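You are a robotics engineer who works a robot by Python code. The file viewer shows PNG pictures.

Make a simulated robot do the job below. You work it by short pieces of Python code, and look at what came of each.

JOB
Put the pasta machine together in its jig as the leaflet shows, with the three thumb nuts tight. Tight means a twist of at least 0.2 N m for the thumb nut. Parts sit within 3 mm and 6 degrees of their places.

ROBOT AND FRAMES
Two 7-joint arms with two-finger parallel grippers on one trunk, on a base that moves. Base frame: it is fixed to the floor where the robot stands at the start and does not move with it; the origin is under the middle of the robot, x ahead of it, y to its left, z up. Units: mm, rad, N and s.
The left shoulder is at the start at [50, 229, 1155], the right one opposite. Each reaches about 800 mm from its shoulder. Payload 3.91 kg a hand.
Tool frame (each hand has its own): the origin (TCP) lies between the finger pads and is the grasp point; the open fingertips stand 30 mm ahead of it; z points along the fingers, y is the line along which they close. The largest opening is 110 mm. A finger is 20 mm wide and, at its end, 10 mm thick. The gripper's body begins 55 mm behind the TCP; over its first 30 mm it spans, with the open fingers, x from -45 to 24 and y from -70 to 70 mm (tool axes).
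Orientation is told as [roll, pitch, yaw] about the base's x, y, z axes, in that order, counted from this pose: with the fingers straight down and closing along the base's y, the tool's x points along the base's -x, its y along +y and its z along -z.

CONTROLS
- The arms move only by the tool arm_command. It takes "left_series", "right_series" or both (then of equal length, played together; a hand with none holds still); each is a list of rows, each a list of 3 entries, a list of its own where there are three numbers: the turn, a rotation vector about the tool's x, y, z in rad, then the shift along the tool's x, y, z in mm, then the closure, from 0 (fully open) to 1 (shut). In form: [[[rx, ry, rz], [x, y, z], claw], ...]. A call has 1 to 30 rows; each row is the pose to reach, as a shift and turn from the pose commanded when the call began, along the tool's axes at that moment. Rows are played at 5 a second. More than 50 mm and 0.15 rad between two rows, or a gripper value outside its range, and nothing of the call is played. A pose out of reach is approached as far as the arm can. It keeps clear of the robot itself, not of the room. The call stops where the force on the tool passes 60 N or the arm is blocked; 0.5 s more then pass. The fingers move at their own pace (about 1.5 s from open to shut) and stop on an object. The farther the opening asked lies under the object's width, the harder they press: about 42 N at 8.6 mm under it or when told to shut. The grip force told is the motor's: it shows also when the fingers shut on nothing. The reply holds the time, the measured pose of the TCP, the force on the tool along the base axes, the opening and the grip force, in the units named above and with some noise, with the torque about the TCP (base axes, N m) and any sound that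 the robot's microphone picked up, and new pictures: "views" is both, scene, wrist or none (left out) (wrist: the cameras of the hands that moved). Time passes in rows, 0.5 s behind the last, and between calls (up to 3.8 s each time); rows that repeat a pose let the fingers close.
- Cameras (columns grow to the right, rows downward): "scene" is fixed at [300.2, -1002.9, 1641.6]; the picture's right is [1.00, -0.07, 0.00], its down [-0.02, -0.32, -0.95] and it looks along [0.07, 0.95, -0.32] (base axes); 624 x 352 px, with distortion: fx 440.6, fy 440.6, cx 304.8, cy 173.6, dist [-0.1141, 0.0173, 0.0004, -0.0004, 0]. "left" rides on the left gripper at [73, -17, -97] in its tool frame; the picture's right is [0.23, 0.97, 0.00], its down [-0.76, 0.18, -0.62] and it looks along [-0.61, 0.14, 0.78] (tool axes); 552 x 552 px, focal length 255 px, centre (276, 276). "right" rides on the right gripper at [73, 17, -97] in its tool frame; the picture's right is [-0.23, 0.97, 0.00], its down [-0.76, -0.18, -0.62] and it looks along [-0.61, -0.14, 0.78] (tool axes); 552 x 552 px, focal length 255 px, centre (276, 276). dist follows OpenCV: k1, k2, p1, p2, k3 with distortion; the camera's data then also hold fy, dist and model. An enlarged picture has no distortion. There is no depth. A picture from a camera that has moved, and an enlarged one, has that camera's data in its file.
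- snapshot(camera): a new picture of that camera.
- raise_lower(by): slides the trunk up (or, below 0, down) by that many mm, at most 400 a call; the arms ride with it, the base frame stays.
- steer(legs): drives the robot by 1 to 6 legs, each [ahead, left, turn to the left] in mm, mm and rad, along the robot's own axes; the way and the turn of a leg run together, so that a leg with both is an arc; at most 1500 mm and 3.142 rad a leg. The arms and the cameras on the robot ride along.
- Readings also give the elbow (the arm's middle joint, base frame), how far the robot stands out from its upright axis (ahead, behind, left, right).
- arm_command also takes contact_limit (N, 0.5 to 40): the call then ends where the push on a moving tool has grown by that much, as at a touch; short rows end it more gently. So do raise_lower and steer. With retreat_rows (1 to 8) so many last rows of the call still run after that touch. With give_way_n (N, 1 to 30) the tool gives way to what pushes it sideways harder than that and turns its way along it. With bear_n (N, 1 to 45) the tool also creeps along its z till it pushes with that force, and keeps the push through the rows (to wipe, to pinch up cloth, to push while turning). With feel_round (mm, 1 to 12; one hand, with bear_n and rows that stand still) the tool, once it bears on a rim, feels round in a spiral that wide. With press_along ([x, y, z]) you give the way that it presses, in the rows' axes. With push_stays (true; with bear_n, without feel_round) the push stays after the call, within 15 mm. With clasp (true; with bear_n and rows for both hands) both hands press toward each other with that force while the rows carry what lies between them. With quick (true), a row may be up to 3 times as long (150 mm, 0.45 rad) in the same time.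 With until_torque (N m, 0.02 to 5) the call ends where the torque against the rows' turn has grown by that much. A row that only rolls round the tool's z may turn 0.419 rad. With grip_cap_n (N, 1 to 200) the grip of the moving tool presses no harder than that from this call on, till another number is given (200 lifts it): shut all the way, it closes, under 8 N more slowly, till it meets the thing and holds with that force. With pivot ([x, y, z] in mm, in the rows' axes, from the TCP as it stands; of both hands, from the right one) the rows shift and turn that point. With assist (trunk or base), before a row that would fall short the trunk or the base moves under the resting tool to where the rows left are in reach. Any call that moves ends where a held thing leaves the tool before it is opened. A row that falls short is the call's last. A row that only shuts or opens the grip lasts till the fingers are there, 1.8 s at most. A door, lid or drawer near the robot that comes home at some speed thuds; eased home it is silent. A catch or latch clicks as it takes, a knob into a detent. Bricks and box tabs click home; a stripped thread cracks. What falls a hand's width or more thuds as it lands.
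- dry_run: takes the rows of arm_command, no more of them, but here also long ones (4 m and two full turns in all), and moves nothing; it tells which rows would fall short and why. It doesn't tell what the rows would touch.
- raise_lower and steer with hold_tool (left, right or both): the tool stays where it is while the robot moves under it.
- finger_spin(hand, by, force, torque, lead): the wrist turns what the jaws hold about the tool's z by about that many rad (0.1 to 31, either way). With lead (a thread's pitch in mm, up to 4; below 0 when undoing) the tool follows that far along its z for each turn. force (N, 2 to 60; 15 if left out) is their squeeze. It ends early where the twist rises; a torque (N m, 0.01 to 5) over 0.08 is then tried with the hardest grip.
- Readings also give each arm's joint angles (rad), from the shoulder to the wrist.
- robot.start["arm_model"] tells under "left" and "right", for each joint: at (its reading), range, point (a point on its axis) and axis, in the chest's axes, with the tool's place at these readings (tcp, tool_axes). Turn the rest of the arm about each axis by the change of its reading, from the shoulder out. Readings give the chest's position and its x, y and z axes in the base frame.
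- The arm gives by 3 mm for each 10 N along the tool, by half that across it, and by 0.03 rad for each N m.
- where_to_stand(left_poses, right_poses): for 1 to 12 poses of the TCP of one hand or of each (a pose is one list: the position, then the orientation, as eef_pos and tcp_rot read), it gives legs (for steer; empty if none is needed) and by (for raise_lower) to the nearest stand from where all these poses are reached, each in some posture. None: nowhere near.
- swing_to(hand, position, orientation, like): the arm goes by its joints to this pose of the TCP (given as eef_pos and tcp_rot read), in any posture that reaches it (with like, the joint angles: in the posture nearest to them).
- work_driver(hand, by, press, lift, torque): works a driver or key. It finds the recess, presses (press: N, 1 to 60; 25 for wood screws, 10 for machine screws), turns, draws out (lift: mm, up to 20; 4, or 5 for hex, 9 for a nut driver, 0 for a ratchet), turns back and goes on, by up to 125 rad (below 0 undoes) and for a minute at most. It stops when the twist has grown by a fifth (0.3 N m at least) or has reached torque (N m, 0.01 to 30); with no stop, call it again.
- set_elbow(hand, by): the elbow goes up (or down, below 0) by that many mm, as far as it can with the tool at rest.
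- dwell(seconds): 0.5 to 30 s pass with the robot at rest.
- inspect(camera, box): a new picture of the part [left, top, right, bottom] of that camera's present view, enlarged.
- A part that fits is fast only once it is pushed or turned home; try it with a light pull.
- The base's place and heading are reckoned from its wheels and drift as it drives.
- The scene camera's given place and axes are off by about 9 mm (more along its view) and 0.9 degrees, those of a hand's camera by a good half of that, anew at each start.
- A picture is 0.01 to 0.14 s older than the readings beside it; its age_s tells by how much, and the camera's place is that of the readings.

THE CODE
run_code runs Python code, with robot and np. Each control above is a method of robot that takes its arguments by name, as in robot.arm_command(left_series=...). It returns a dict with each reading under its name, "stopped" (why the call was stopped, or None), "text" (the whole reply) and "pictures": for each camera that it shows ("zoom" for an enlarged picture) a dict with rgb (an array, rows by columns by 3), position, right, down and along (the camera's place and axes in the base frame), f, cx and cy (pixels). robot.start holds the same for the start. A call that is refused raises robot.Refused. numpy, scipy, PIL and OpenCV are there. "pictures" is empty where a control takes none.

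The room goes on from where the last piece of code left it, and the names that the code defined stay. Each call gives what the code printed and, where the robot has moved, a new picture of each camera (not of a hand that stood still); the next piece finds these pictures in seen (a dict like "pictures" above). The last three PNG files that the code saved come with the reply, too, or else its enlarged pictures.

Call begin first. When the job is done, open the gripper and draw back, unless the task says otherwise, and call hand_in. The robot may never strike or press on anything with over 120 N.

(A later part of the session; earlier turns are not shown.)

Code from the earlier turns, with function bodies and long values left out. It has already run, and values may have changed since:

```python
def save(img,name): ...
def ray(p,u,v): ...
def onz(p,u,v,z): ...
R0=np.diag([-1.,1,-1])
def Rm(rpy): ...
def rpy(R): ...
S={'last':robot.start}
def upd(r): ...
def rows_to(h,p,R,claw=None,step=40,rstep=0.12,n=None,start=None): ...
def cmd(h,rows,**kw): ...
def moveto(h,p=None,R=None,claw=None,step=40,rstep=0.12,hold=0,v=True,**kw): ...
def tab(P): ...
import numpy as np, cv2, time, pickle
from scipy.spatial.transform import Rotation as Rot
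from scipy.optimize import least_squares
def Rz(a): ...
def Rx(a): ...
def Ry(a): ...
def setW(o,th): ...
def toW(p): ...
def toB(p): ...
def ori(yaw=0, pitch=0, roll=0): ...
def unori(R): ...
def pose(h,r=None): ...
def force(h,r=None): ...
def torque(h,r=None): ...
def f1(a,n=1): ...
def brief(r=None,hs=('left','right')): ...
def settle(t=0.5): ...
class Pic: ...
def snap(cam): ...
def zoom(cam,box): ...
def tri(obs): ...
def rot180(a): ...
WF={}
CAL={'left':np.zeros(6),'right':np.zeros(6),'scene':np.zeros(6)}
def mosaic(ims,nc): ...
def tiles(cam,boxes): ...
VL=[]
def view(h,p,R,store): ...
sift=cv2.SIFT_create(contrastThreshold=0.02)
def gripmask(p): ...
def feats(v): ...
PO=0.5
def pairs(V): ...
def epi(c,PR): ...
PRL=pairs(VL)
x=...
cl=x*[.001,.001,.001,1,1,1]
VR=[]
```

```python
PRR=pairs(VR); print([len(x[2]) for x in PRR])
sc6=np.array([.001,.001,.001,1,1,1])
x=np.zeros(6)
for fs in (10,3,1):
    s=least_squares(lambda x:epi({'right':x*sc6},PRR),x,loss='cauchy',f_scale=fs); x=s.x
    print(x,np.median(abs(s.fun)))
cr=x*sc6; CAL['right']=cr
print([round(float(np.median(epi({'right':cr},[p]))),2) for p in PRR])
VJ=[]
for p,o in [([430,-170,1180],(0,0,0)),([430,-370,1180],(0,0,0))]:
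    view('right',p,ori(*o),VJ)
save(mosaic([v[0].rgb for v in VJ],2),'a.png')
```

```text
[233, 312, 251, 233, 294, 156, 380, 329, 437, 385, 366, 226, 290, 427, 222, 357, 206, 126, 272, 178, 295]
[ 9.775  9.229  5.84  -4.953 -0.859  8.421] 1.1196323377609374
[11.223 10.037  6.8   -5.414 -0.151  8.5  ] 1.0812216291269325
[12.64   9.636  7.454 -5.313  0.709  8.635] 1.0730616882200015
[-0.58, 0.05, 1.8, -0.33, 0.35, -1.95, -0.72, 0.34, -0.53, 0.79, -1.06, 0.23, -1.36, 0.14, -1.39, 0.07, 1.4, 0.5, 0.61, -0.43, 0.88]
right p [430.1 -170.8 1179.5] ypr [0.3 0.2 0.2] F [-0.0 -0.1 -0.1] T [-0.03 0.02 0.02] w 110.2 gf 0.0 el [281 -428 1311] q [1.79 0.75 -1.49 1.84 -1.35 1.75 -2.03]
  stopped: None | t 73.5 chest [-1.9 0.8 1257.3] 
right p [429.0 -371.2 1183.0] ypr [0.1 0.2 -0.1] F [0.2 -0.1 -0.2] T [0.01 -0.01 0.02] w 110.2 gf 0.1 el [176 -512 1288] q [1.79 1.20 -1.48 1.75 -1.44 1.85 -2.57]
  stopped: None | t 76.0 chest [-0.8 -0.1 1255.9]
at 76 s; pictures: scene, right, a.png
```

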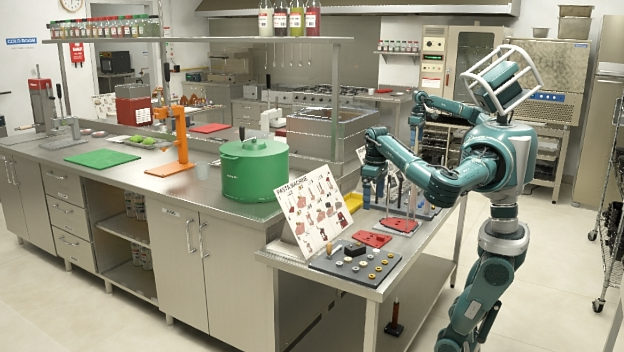

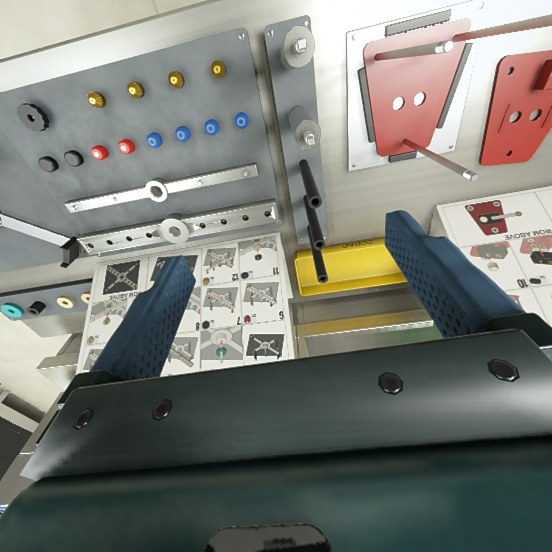

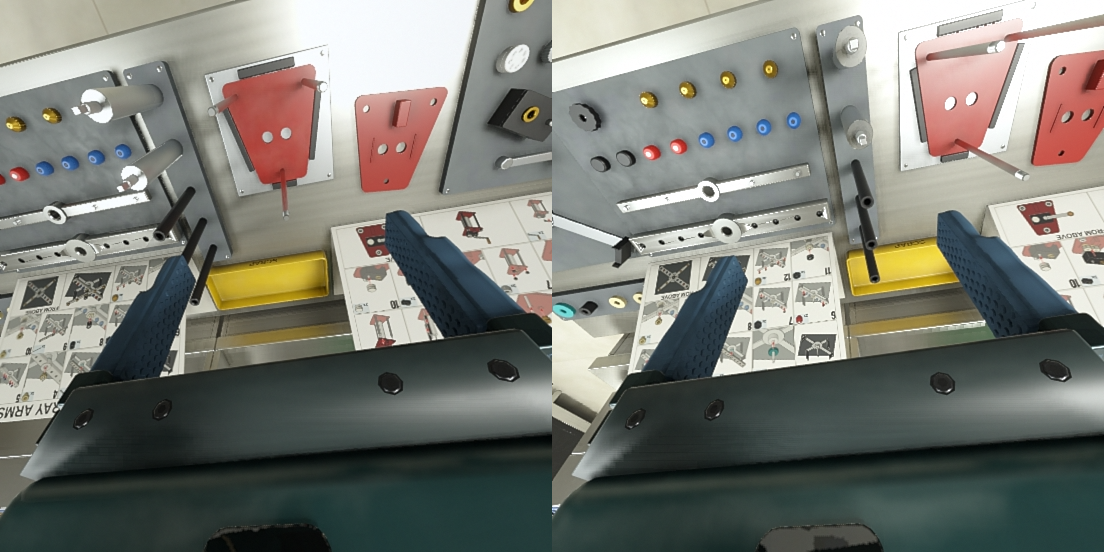

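```python
A,B=VJ[0][0],VJ[1][0]
for n,a,b in [('hole R',(267,137),(399,103)),('hole L',(286,134),(419,99)),('rod far top',(286,214),(473,177)),('rod R top',(213,112),(449,46)),('rod far bot',(282,171),(405,142)),('roller1 top',(77,111),(302,46)),('roller2 top',(121,189),(311,141)),('sp1 top',(160,235),(315,203)),('sp3 top',(195,301),(323,279)),('plate hole R',(383,150),(514,117)),('plate hole far',(382,179),(509,153)),('jig screw',(240,191),(354,165))]:
    X,e=tri([(A,*a),(B,*b)]); print(n,f1(X),f1(e))
print(f1(A.onz(324,87,990)))
print('edge',f1(A.onz(0,60,775)),f1(A.onz(240,2,775)),f1(B.onz(0,58,775)),f1(B.onz(200,8,775)))
z1=zoom('right',[250,10,380,170]); z2=zoom('right',[270,140,380,290]); z3=zoom('right',[340,0,500,190])
save(mosaic([z1.rgb,z2.rgb,z3.rgb],3),'a.png')
```

```text
hole R [431.7 -185.2 822.1] [0.9 0.9]
hole L [434.5 -155.4 819.1] [0.5 0.5]
rod far top [486.9 -173.9 998.9] [3.3 3.3]
rod R top [373.2 -217.5 1000.8] [0.5 0.5]
rod far bot [487.3 -173.1 822.8] [1.4 1.4]
roller1 top [345.8 -332.8 1002.2] [0.7 0.7]
roller2 top [415.3 -335.9 1002.0] [0.3 0.3]
sp1 top [486.5 -339.0 977.0] [2.1 2.1]
sp3 top [605.8 -343.8 977.5] [2.4 2.4]
plate hole R [495.3 -2.9 810.1] [0.4 0.4]
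plate hole far [539.8 -9.3 828.7] [3.7 3.7]
jig screw [505.1 -253.4 818.1] [1.5 1.5]
[377.7 -117.4 990.0]
edge [252.2 -544.3 775.0] [274.2 -183.5 775.0] [245.6 -745.9 775.0] [265.3 -438.3 775.0]
at 76 s; pictures: a.png
```

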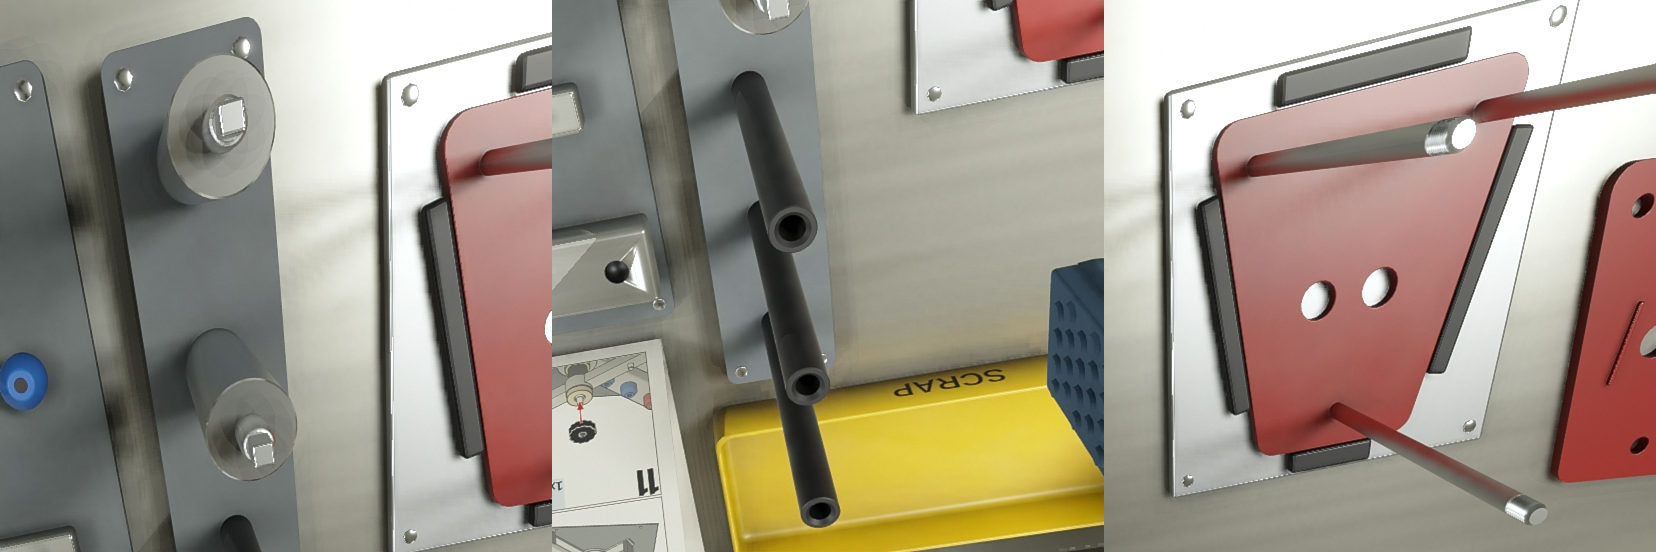

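```python
moveto('right',[350,-300,1200],ori(0,0))
moveto('left',[350,300,1200],ori(0,0))
r=upd(robot.steer(legs=[[20,-140,-0.045]])); r=settle(2); print(r['robot x, y, heading'])
old=dict(WF)
setW(r['robot x, y, heading'][:2],r['robot x, y, heading'][2]); brief()
def conv(p): return toW(old['R']@np.array(p,float)+old['o'])
for n,p in dict(holeR=[431.7,-185.2,821],holeL=[434.5,-155.4,821],far=[487,-173.5,1000],R=[373,-217.5,1000],L=[377.7,-117.4,1000],ro1=[345.8,-332.8,1002],sp3=[605.8,-343.8,977]).items(): print(n,f1(conv(p)))
```

```text
right p [351.0 -296.0 1197.9] ypr [-0.7 -0.3 -0.2] F [0.1 -0.2 0.1] T [0.04 0.00 0.01] w 110.2 gf 0.0 el [166 -516 1291] q [1.83 1.23 -1.40 2.11 -1.27 1.88 -2.19]
  stopped: None | t 77.1 chest [-0.9 -0.1 1255.9] 
left p [348.9 298.6 1196.4] ypr [-0.1 0.2 0.2] F [-0.1 -0.7 0.5] T [0.01 -0.00 0.05] w 109.9 gf 0.1 el [164 517 1285] q [1.76 1.23 -1.33 2.12 1.85 -1.90 0.94]
  stopped: None | t 78.2 chest [-1.9 -0.6 1259.0] 
[1214.7, 481.0, 2.452]
left p [351.2 298.3 1196.3] ypr [-0.1 0.1 -0.0] F [0.0 0.1 0.1] T [0.02 0.03 0.02] w 109.9 gf 0.0 el [172 513 1285] q [1.76 1.24 -1.33 2.12 1.85 -1.89 0.94]
right p [354.2 -296.7 1196.8] ypr [-0.7 -0.2 0.0] F [0.0 -0.1 -0.1] T [0.02 -0.01 -0.02] w 110.2 gf 0.1 el [168 -513 1290] q [1.83 1.23 -1.41 2.11 -1.27 1.87 -2.20]
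  stopped: None | t 82.4 chest [2.2 0.6 1258.9] 
holeR [420.3 -27.9 821.0]
holeL [421.9 2.0 821.0]
far [475.1 -13.9 1000.0]
R [363.1 -62.6 1000.0]
L [363.5 37.6 1000.0]
ro1 [340.7 -178.9 1002.0]
sp3 [601.0 -179.0 977.0]
at 82 s; pictures: scene, right, left
```

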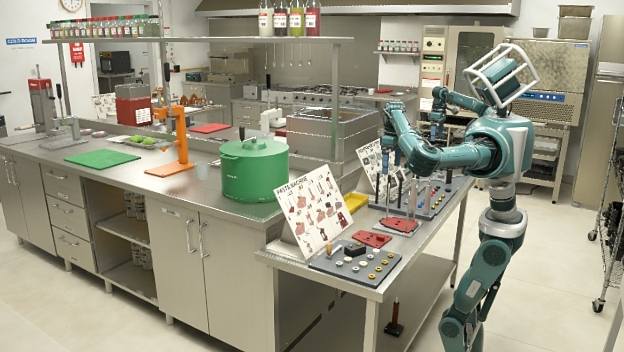

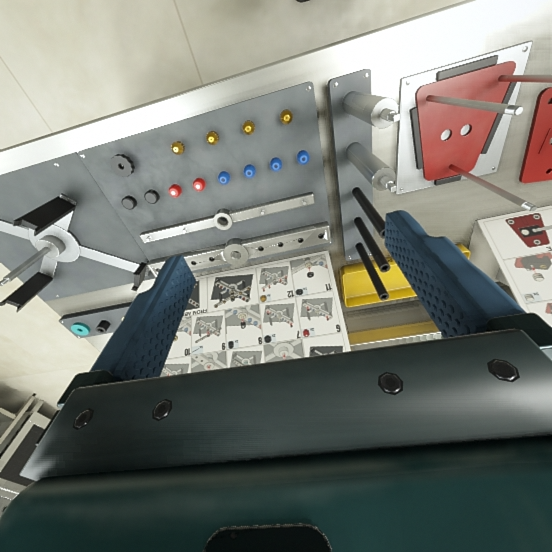

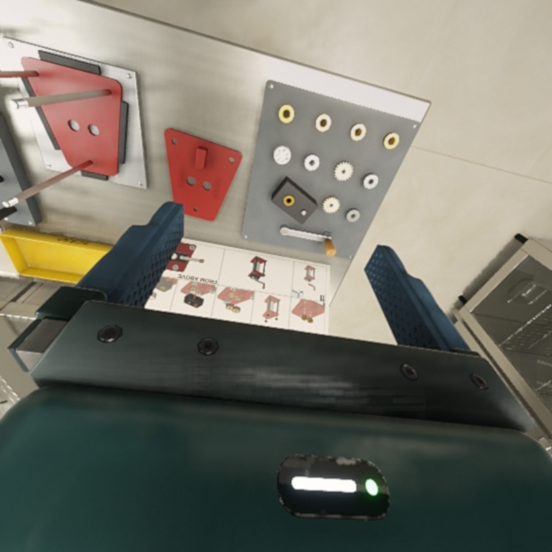

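```python
def fine(h,p,R,tol=0.25,atol=0.003,it=4,v=True):
    p=np.array(p,float)
    for i in range(it):
        settle(0.5); p0,Rr=pose(h)
        e=p-p0; ea=Rot.from_matrix(Rr.T@R).as_rotvec()
        if np.linalg.norm(e)<tol and np.linalg.norm(ea)<atol: break
        if np.linalg.norm(e)>15: print('large error',f1(e)); break
        r=cmd(h,rows_to(h,p,R,n=2))
        if r['stopped']: break
    else: settle(0.5)
    if v: brief(None,[h])
def reach(h,p,R):
    rows=rows_to(h,p,R)
    if len(rows)>30: rows=rows_to(h,p,R,n=30)
    t=robot.dry_run(**{h+'_series':rows})['text']
    return 'every row is in reach' in t,t
def go(h,p=None,R=None,f=False,v=True,**kw):
    p0,Rr=pose(h)
    p=p0 if p is None else np.array(p,float); R=Rr if R is None else R
    ok,t=reach(h,p,R)
    if not ok: raise RuntimeError('not in reach: '+t)
    r=moveto(h,p,R,v=False,**kw)
    if r['stopped']:
        brief(r,[h]); raise RuntimeError('stopped: '+str(r['stopped']))
    if f: fine(h,p,R,v=v)
    elif v: brief(r,[h])
go('left',[400,80,1130],ori(0,0),f=True)
go('right',[400,-170,1200],ori(75,60),f=True)
```

```text
left p [401.2 79.4 1130.2] ypr [-0.1 0.1 -0.0] F [0.1 0.3 0.7] T [0.05 -0.03 0.00] w 109.9 gf 0.1 el [332 370 1280] q [1.64 0.53 -1.45 1.92 1.67 -1.69 1.40]
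  stopped: None | t 89.2 chest [1.7 1.0 1261.9] 
Traceback (most recent call last):
  File "code24", line 29, in <module>
    go('right',[400,-170,1200],ori(75,60),f=True)
    ~~^^^^^^^^^^^^^^^^^^^^^^^^^^^^^^^^^^^^^^^^^^^
  File "code24", line 22, in go
    if not ok: raise RuntimeError('not in reach: '+t)
               ^^^^^^^^^^^^^^^^^^^^^^^^^^^^^^^^^^^^^^
RuntimeError: not in reach: right hand would fall short: row 10, 11, 12, 13, 14 (row 10: joint 7 at its end (1 is at the shoulder); short by 4.0 mm and 0.052 rad; another posture of the arm reaches the last pose; with assist the robot looks for a place from which the rows are in reach)
at 89 s; pictures: scene, left
```

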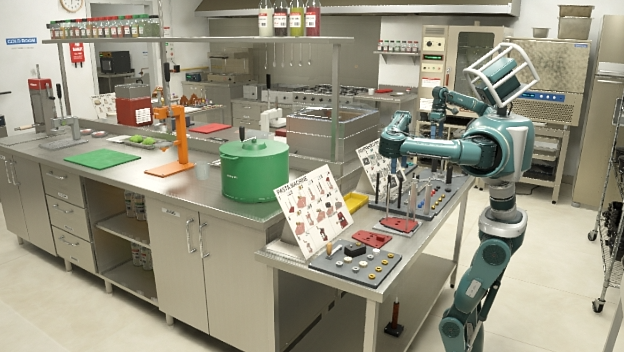

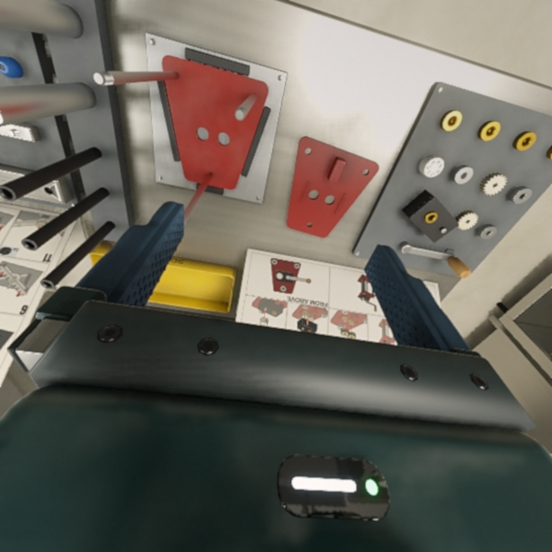

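```python
for o in [(20,0,75),(0,0,70),(45,45,20)]:
    print(o,reach('right',[380,-170,1200],ori(*o)))
# small-step behaviour of the left hand
p0=pose('left')[0]
for d in [(0,0,0),(0.5,0,0),(0.5,0,0),(0.5,0,0),(-0.5,0,0),(-0.5,0,0),(-0.5,0,0),(-0.5,0,0),(0,.5,0),(0,.5,0),(0,.5,0),(0,-.5,0),(0,-.5,0),(0,-.5,0),(0,0,.5),(0,0,.5),(0,0,-.5),(0,0,-.5)]:
    dd=(R0.T@np.array(d)).tolist()
    cmd('left',[[[0,0,0],dd,0]]*2); a=pose('left')[0]-p0; settle(0.5); b=pose('left')[0]-p0;settle(1.5)
    print(d,f1(a),f1(b),f1(pose('left')[0]-p0),f1(unori(pose('left')[1]),2),f1(toW(S['last']['chest position'])))
```

```text
(20, 0, 75) (True, 'every row is in reach')
(0, 0, 70) (True, 'every row is in reach')
(45, 45, 20) (True, 'every row is in reach')
(0, 0, 0) [0.0 0.0 0.0] [0.1 0.1 0.0] [0.0 0.0 0.0] [-0.06 0.06 -0.00] [1.7 1.0 1261.9]
(0.5, 0, 0) [1.4 -0.9 -2.2] [1.4 -0.9 -2.2] [1.5 -0.9 -2.1] [-0.06 0.06 -0.00] [1.7 1.0 1261.9]
(0.5, 0, 0) [1.5 -0.9 -2.1] [1.5 -0.9 -2.1] [1.5 -0.9 -2.1] [-0.06 0.06 -0.00] [1.7 1.0 1261.9]
(0.5, 0, 0) [-0.6 -1.1 -1.5] [-0.5 -1.2 -1.5] [-0.5 -1.2 -1.5] [-0.06 0.06 -0.00] [1.7 1.0 1261.9]
(-0.5, 0, 0) [-0.5 -1.2 -1.5] [-0.5 -1.2 -1.5] [-0.5 -1.2 -1.5] [-0.06 0.06 -0.00] [1.7 1.0 1261.9]
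(-0.5, 0, 0) [-1.6 -1.8 -3.2] [-1.7 -1.9 -3.3] [-1.7 -1.9 -3.2] [-0.06 0.06 -0.00] [1.7 1.0 1261.9]
(-0.5, 0, 0) [-1.7 -1.9 -3.2] [-1.7 -1.9 -3.2] [-1.7 -1.9 -3.2] [-0.06 0.06 -0.00] [1.7 1.0 1261.9]
(-0.5, 0, 0) [-2.1 0.2 -2.9] [-2.1 0.3 -2.9] [-2.0 0.3 -2.9] [-0.06 0.06 -0.00] [0.8 1.7 1263.4]
(0, 0.5, 0) [-2.1 0.1 -1.4] [-2.2 0.1 -1.3] [-2.1 0.1 -1.3] [-0.06 0.06 -0.00] [0.8 1.7 1263.4]
(0, 0.5, 0) [-1.6 1.3 -2.5] [-2.0 1.0 -2.0] [-2.0 1.0 -2.0] [-0.06 0.06 -0.00] [0.8 1.7 1263.4]
(0, 0.5, 0) [-2.0 1.0 -2.0] [-2.0 1.0 -2.0] [-2.0 1.0 -2.0] [-0.06 0.06 -0.00] [0.8 1.7 1263.4]
(0, -0.5, 0) [-2.0 1.0 -2.0] [-2.0 1.0 -2.0] [-2.0 1.0 -2.0] [-0.06 0.06 -0.00] [0.8 1.7 1263.4]
(0, -0.5, 0) [-1.9 -1.2 -0.1] [-1.8 -1.2 0.0] [-1.8 -1.1 -0.1] [-0.06 0.06 -0.00] [0.8 1.7 1263.4]
(0, -0.5, 0) [-1.5 0.7 -0.3] [-1.6 0.6 -0.3] [-1.6 0.6 -0.3] [-0.06 0.06 -0.00] [0.8 1.7 1263.4]
(0, 0, 0.5) [-1.6 0.6 -0.3] [-1.6 0.6 -0.3] [-1.6 0.6 -0.3] [-0.06 0.06 -0.00] [0.8 1.7 1263.4]
(0, 0, 0.5) [-2.1 0.6 1.0] [-2.2 0.6 0.9] [-2.2 0.5 0.9] [-0.06 0.06 -0.00] [0.8 1.7 1263.4]
(0, 0, -0.5) [-2.2 0.5 0.9] [-2.2 0.5 0.9] [-2.2 0.5 0.9] [-0.06 0.06 -0.00] [0.8 1.7 1263.4]
(0, 0, -0.5) [-2.8 0.4 -1.2] [-2.9 0.4 -1.2] [-2.9 0.5 -1.1] [-0.06 0.06 -0.00] [0.8 1.7 1263.4]
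at 135 s; pictures: scene
```

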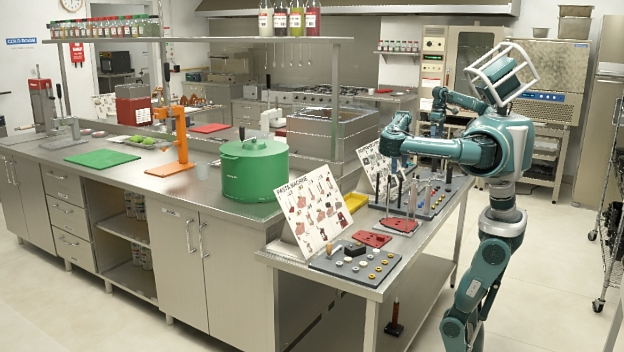

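```python
def gray(p): return cv2.cvtColor(p.rgb,cv2.COLOR_RGB2GRAY).astype(np.float32)
box=[170,90,262,182]
z0=zoom('left',box); g0=gray(z0)
def shift(g0,g):
    M=np.eye(2,3,dtype=np.float32)
    win=cv2.createHanningWindow(g0.shape[::-1],cv2.CV_32F)
    (dx,dy),_=cv2.phaseCorrelate(g0.copy(),g.copy(),win); M[:,2]=dx,dy
    cv2.findTransformECC(g0,g,M,cv2.MOTION_TRANSLATION,(3,50,1e-5),None,5)
    return M[:,2]
tot=np.zeros(3);c=z0.onz(276,276,821)
for d in [(0.5,0,0),(0.5,0,0),(0.5,0,0),(-0.5,0,0),(-0.5,0,0),(-0.5,0,0),(0,.5,0),(0,.5,0),(0,-.5,0),(0,-.5,0),(0,40,0),(0,-40,0),(-40,0,0),(40,0,0),(0,0,40),(0,0,-40)]:
    dd=(R0.T@np.array(d)).tolist(); tot+=d
    cmd('left',[[[0,0,0],dd,0]]*3)
    if np.linalg.norm(tot)>5: continue
    s=shift(g0,gray(zoom('left',box)))
    print(tot,f1(c-z0.onz(276+s[0],276+s[1],821),2))
```

```text
[0.5 0.  0. ] [0.84 0.47 0.00]
[1. 0. 0.] [1.27 -0.33 0.00]
[1.5 0.  0. ] [2.03 0.12 0.00]
[1. 0. 0.] [1.29 -0.31 0.00]
[0.5 0.  0. ] [1.15 0.34 0.00]
[0. 0. 0.] [0.38 -0.12 0.00]
[0.  0.5 0. ] [0.36 -0.16 0.00]
[0. 1. 0.] [-0.11 0.69 0.00]
[0.  0.5 0. ] [-0.14 0.74 0.00]
[0. 0. 0.] [0.38 -0.18 0.00]
[0. 0. 0.] [-1.22 -0.21 0.00]
[0. 0. 0.] [-2.45 0.89 0.00]
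[0. 0. 0.] [-2.71 0.89 0.00]
at 147 s; pictures: scene, 262_zoom.png, 265_zoom.png, 268_zoom.png
```

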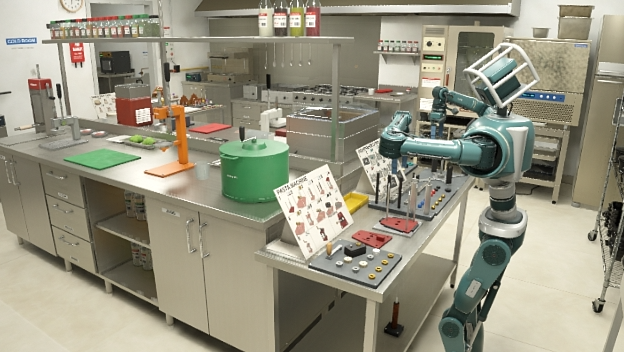

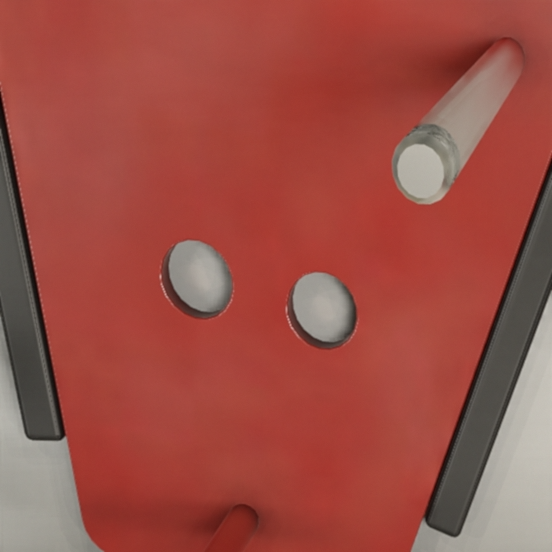

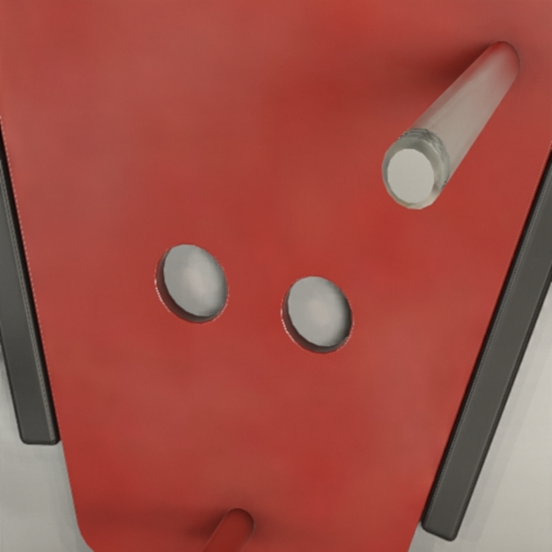

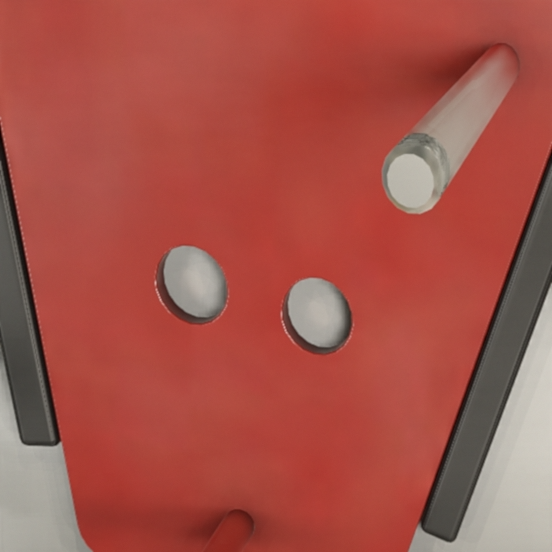

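```python
def blobs(z):
    im=z.rgb.astype(float); m=((im[...,0]-im[...,1])<30).astype(np.uint8)
    return m
def shift2(g0,g,roi):
    x0,y0,x1,y1=roi
    t=g0[y0:y1,x0:x1]; r=cv2.matchTemplate(g,t,cv2.TM_CCOEFF_NORMED); _,_,_,l=cv2.minMaxLoc(r)
    M=np.array([[1,0,l[0]],[0,1,l[1]]],np.float32)
    cv2.findTransformECC(t,g,M,cv2.MOTION_TRANSLATION,(3,50,1e-5),None,3)
    return M[:,2]-[x0,y0]
z0=zoom('left',box); g0=gray(z0); p0=pose('left')[0]
def meas():
    z=zoom('left',box); g=gray(z)
    s1=shift2(g0,g,(140,230,370,370)); s2=shift2(g0,g,(375,135,455,220))
    a=z0.onz(255,300,821)-z0.onz(255+s1[0],300+s1[1],821); b=z0.onz(410,180,1000)-z0.onz(410+s2[0],180+s2[1],1000)
    return 'holes '+f1(a[:2],2)+' rodtop '+f1(b[:2],2)+' read '+f1(pose('left')[0]-p0)
settle(2);print('rest',meas())
for d in [(0,40,0),(0,40,0),(0,40,0),(0,-40,0),(0,-40,0),(-40,0,0),(-40,0,0),(0,0,40),(0,0,40)]:
    dd=(R0.T@np.array(d,float))
    cmd('left',[[[0,0,0],dd.tolist(),0]]*3); cmd('left',[[[0,0,0],(-dd).tolist(),0]]*3)
    a=meas(); settle(1.5); print(d,a,'|',meas())
save(np.zeros((8,8,3)),'a.png')
```

```text
rest holes [0.22 0.11] rodtop [0.26 0.14] read [0.2 0.2 0.0]
(0, 40, 0) holes [2.27 1.82] rodtop [2.26 1.83] read [4.1 2.9 1.5] | holes [2.28 1.11] rodtop [2.35 1.18] read [4.2 2.3 1.3]
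(0, 40, 0) holes [1.59 4.09] rodtop [1.57 4.13] read [1.7 4.7 0.9] | holes [1.53 3.40] rodtop [1.56 3.52] read [1.7 4.1 0.9]
(0, 40, 0) holes [2.36 0.64] rodtop [2.31 0.63] read [2.8 1.3 1.8] | holes [2.41 -0.18] rodtop [2.44 -0.11] read [3.0 1.1 0.9]
(0, -40, 0) holes [4.80 1.21] rodtop [4.92 1.40] read [5.4 1.0 1.4] | holes [4.28 0.84] rodtop [4.38 0.91] read [3.9 2.2 1.6]
(0, -40, 0) holes [3.23 -0.28] rodtop [3.07 -0.13] read [3.0 -0.2 3.7] | holes [3.24 -0.41] rodtop [3.13 -0.37] read [3.1 -0.8 3.7]
(-40, 0, 0) holes [1.11 -0.40] rodtop [1.36 -0.54] read [1.5 -0.7 2.4] | holes [2.04 -0.62] rodtop [2.00 -0.68] read [1.9 -0.8 2.4]
(-40, 0, 0) holes [2.67 -2.34] rodtop [2.94 -2.43] read [2.2 -3.0 3.5] | holes [3.54 -2.61] rodtop [3.47 -2.63] read [2.5 -3.1 3.5]
(0, 0, 40) holes [1.69 -3.32] rodtop [1.63 -3.46] read [2.2 -3.4 2.8] | holes [1.91 -3.38] rodtop [1.85 -3.45] read [2.5 -3.2 2.9]
(0, 0, 40) holes [5.05 -3.40] rodtop [5.00 -3.40] read [4.8 -3.8 4.1] | holes [5.41 -3.23] rodtop [5.29 -3.18] read [5.2 -3.5 4.3]
at 177 s; pictures: scene, left, a.png
```

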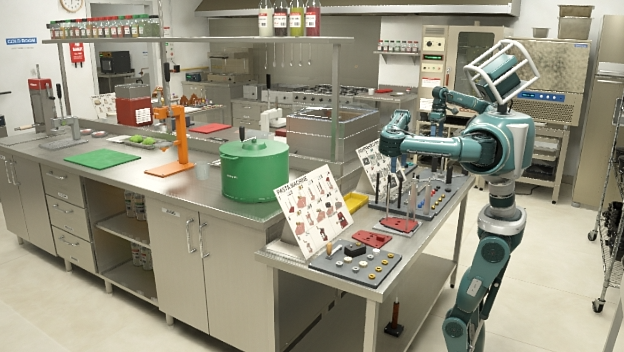

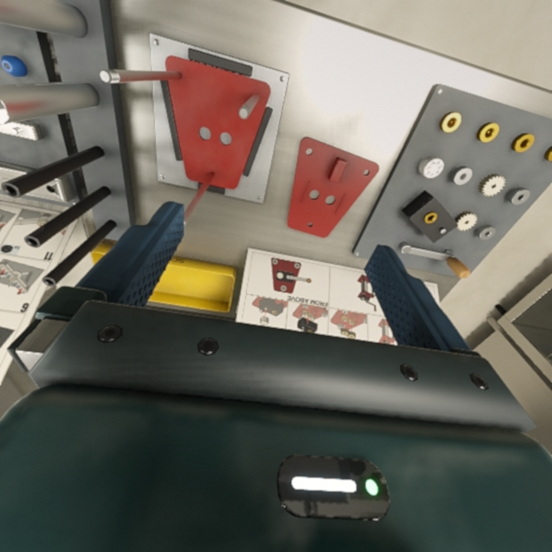

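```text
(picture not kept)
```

```python
def meas2():
    z=zoom('left',box); g=gray(z)
    s1=shift2(g0,g,(140,230,370,370))
    return (z0.onz(255,300,821)-z0.onz(255+s1[0],300+s1[1],821))[:2]
last=meas2()
for L_,n in [(2,2),(5,2),(15,3),(40,10)]:
    out=[]
    for k in range(4):
        d=np.array([0,L_,0.]) if k%2 else np.array([0,0,L_*1.])
        dd=R0.T@d
        cmd('left',[[[0,0,0],(dd*(i+1)/n).tolist(),0] for i in range(n)]); cmd('left',[[[0,0,0],(-dd*(i+1)/n).tolist(),0] for i in range(n)]); settle(1)
        m=meas2(); out.append(f1(m-last,2)); last=m
    print(L_,n,out,S['last']['robot x, y, heading'])
out=[]
for k in range(4):
    dd=R0.T@np.array([0,40,0.])
    cmd('left',[[[0,0,0],(dd*x).tolist(),0] for x in (.25,.5,.75,1,.75,.5,.25,0)]); settle(1)
    m=meas2(); out.append(f1(m-last,2)); last=m
print('one call',out)
save(np.zeros((8,8,3)),'a.png')
```

```text
2 2 ['[-1.71 2.38]', '[-1.67 0.11]', '[0.54 -0.86]', '[-0.21 0.41]'] [1214.7, 481.0, 2.452]
5 2 ['[-1.36 0.36]', '[0.95 1.27]', '[0.65 -0.98]', '[-0.56 0.15]'] [1214.7, 481.0, 2.452]
15 3 ['[-0.19 -0.30]', '[0.38 -0.00]', '[-0.63 0.25]', '[-0.09 0.02]'] [1214.7, 481.0, 2.452]
40 10 ['[0.74 -2.33]', '[0.29 1.30]', '[-0.58 1.07]', '[0.08 0.53]'] [1214.7, 481.0, 2.452]
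one call ['[0.14 -0.55]', '[-0.24 0.31]', '[0.24 -0.55]', '[0.37 -1.37]']
at 244 s; pictures: scene, left, a.png
```

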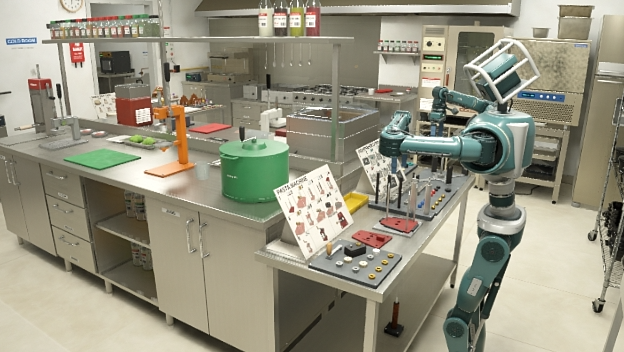

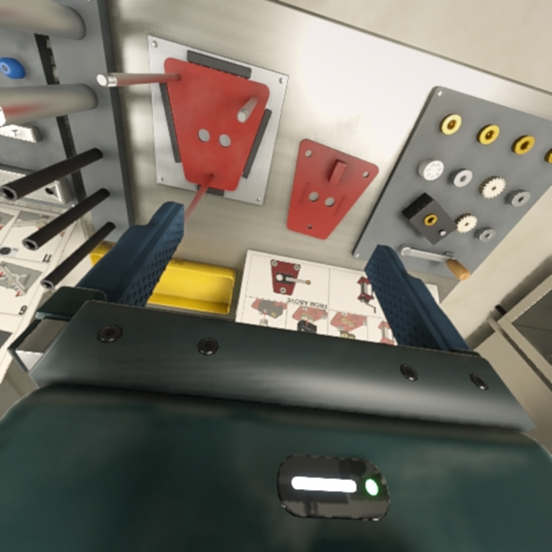

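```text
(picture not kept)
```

```python
go('right',[380,-190,1200],ori(20,0,75)); settle(1)
s1=snap('right'); pl1=pose('left'); brief()
```

```text
right p [378.4 -189.9 1200.9] ypr [20.1 -0.2 74.9] F [0.7 -0.6 0.0] T [-0.02 -0.04 0.02] w 110.2 gf 0.1 el [179 -508 1233] q [1.18 1.18 -1.16 1.78 -0.42 1.38 -3.01]
  stopped: None | t 246.6 chest [1.4 0.6 1276.6] 
left p [399.7 77.9 1129.9] ypr [0.3 -0.4 -0.1] F [0.1 0.3 0.3] T [-0.01 0.03 -0.03] w 109.9 gf 0.0 el [329 368 1284] q [1.59 0.53 -1.46 1.92 1.64 -1.68 1.40]
right p [378.3 -190.2 1201.0] ypr [20.2 -0.2 74.7] F [-0.1 0.2 0.2] T [0.03 -0.00 -0.01] w 110.2 gf 0.0 el [179 -508 1233] q [1.18 1.18 -1.17 1.78 -0.42 1.38 -3.01]
  stopped: None | t 247.6 chest [1.6 0.6 1276.5]
at 248 s; pictures: scene, right
```

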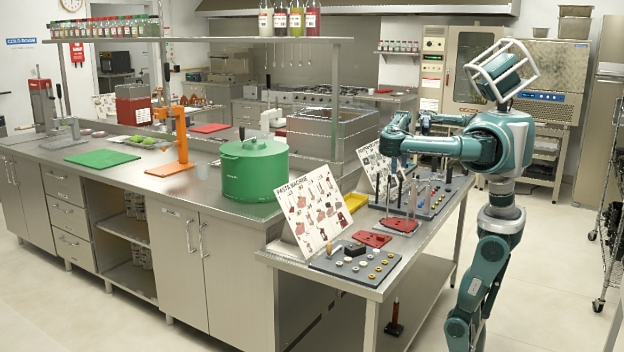

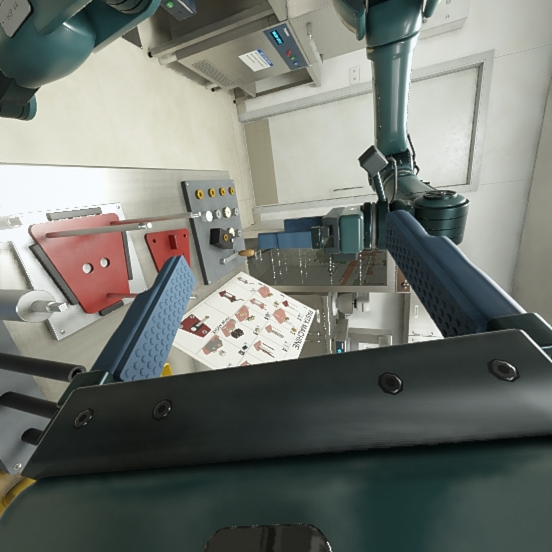

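```python
def rect(p,o,ex,ey,xr,yr,s=4,grid=10,lab=True,line=True):
    # image: ex to the right, ey up
    o=np.array(o,float);ex=np.array(ex,float);ey=np.array(ey,float)
    xs=xr[0]+(np.arange(int((xr[1]-xr[0])*s))+.5)/s; ys=yr[1]-(np.arange(int((yr[1]-yr[0])*s))+.5)/s
    P=o+xs[None,:,None]*ex+ys[:,None,None]*ey
    uv=(p.proj(P)-PO).astype(np.float32)
    im=cv2.remap(p.rgb,uv[...,0],uv[...,1],cv2.INTER_CUBIC)
    if grid:
        ov=im.copy()
        for x in np.arange(np.ceil(xr[0]/grid)*grid,xr[1],grid):
            c=int(round((x-xr[0])*s-.5)); cv2.line(ov,(c,0),(c,im.shape[0] if line else 8),(0,255,255),1)
        for y in np.arange(np.ceil(yr[0]/grid)*grid,yr[1],grid):
            c=int(round((yr[1]-y)*s-.5)); cv2.line(ov,(0,c),(im.shape[1] if line else 8,c),(0,255,255),1)
        im=cv2.addWeighted(im,.65,ov,.35,0)
        if lab:
            st=grid*int(np.ceil(36/(grid*s)))
            for x in np.arange(np.ceil(xr[0]/st)*st,xr[1],st):
                for col,t in (((0,0,0),3),((255,255,0),1)): cv2.putText(im,f'{x:g}',(int((x-xr[0])*s)-10,12),0,.38,col,t)
            for y in np.arange(np.ceil(yr[0]/st)*st,yr[1],st):
                for col,t in (((0,0,0),3),((255,255,0),1)): cv2.putText(im,f'{y:g}',(0,int((yr[1]-y)*s)+4),0,.38,col,t)
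    return im
def zoomat(cam,P,size,ref=None):
    ref=ref or snap(cam)
    u,v=ref.proj(P); H,Wd=ref.rgb.shape[:2]
    u=np.clip(u,size/2,Wd-size/2);v=np.clip(v,size/2,H-size/2)
    u0=int(round(u-size/2));v0=int(round(v-size/2))
    return zoom(cam,[u0,v0,u0+size,v0+size])
z=zoom('right',[240,100,480,340])
a=rect(z,pl1[0],[1,0,0],[0,0,1],(-120,80),(-50,220),s=3)
go('left',None,ori(-65,0),claw=1.0); settle(1.5); pl2=pose('left')
z=zoom('right',[240,100,480,340])
b=rect(z,pl2[0],-pl2[1][:,1]*-1,[0,0,1],(-100,100),(-50,220),s=3)
save(np.hstack([a,b]),'a.png'); brief()
```

```text
left p [399.5 78.4 1128.2] ypr [-65.1 -0.1 0.2] F [-1.3 0.2 0.9] T [0.04 0.01 0.03] w 0.0 gf 29.7 el [331 366 1274] q [1.56 0.52 -1.42 1.93 1.61 -1.72 0.27]
  stopped: None | t 249.9 chest [1.5 0.7 1276.5] 
left p [399.6 78.5 1128.2] ypr [-65.1 -0.1 0.2] F [0.3 -0.2 -0.1] T [-0.01 0.00 -0.04] w 0.0 gf 29.8 el [331 366 1274] q [1.56 0.52 -1.42 1.93 1.61 -1.72 0.27]
right p [378.3 -190.2 1201.0] ypr [20.2 -0.2 74.7] F [-0.3 0.2 0.2] T [0.00 0.00 0.01] w 110.2 gf 0.0 el [179 -508 1233] q [1.18 1.18 -1.17 1.78 -0.42 1.38 -3.01]
  stopped: None | t 251.4 chest [1.6 0.6 1276.5]
at 251 s; pictures: scene, left, a.png
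```

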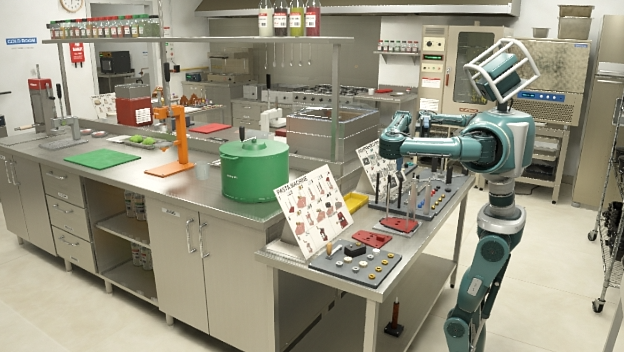

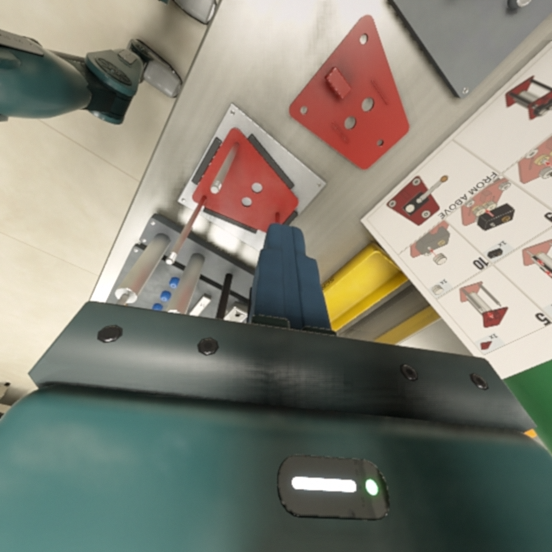

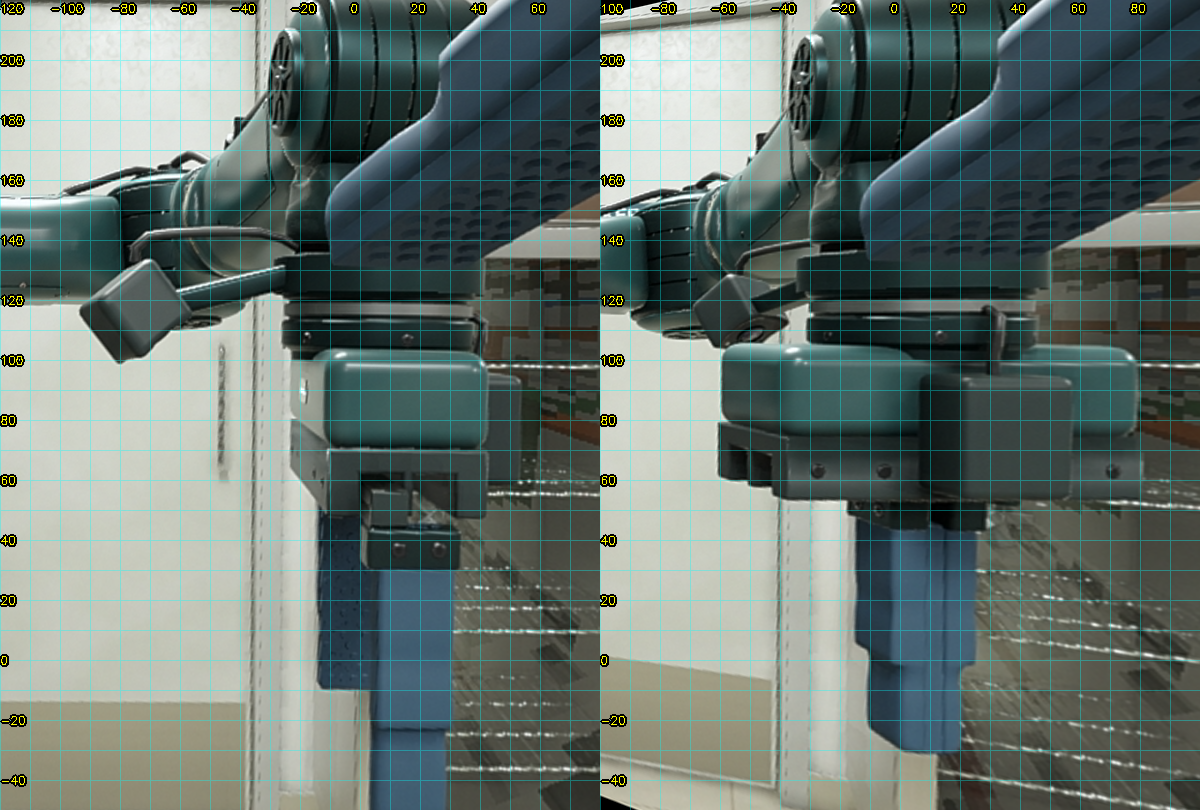

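```python
go('right',[350,-330,1200],ori(0,0))
go('left',[400,250,1130],ori(0,0),claw=0.0)
go('left',[400,370,980],ori(0,0)); settle(1)
t1=snap('left')
save(rect(t1,[0,0,825],[0,-1,0],[1,0,0],(-560,-100),(240,640),s=2.5,grid=20),'a.png')
```

```text
right p [349.2 -330.3 1197.6] ypr [-0.3 -0.2 0.3] F [0.4 -0.5 0.1] T [-0.01 0.01 0.01] w 110.2 gf 0.2 el [147 -525 1284] q [1.54 1.32 -1.14 2.11 -1.35 1.91 -2.31]
  stopped: None | t 254.7 chest [1.6 0.6 1276.5] 
left p [399.2 250.6 1131.6] ypr [0.3 -0.1 -0.4] F [0.2 0.1 0.0] T [0.02 0.01 0.00] w 110.1 gf 0.0 el [223 492 1276] q [1.52 1.06 -1.37 2.05 1.63 -1.72 1.00]
  stopped: None | t 257.1 chest [1.0 0.2 1279.4] 
left p [399.7 371.2 982.7] ypr [-0.3 -0.1 0.2] F [-0.5 0.3 -0.6] T [0.02 0.01 0.00] w 110.1 gf 0.1 el [151 521 1245] q [1.21 1.29 -1.51 1.88 1.38 -1.33 0.61]
  stopped: None | t 258.7 chest [2.2 0.0 1283.3]
at 260 s; pictures: scene, right, left, a.png
```

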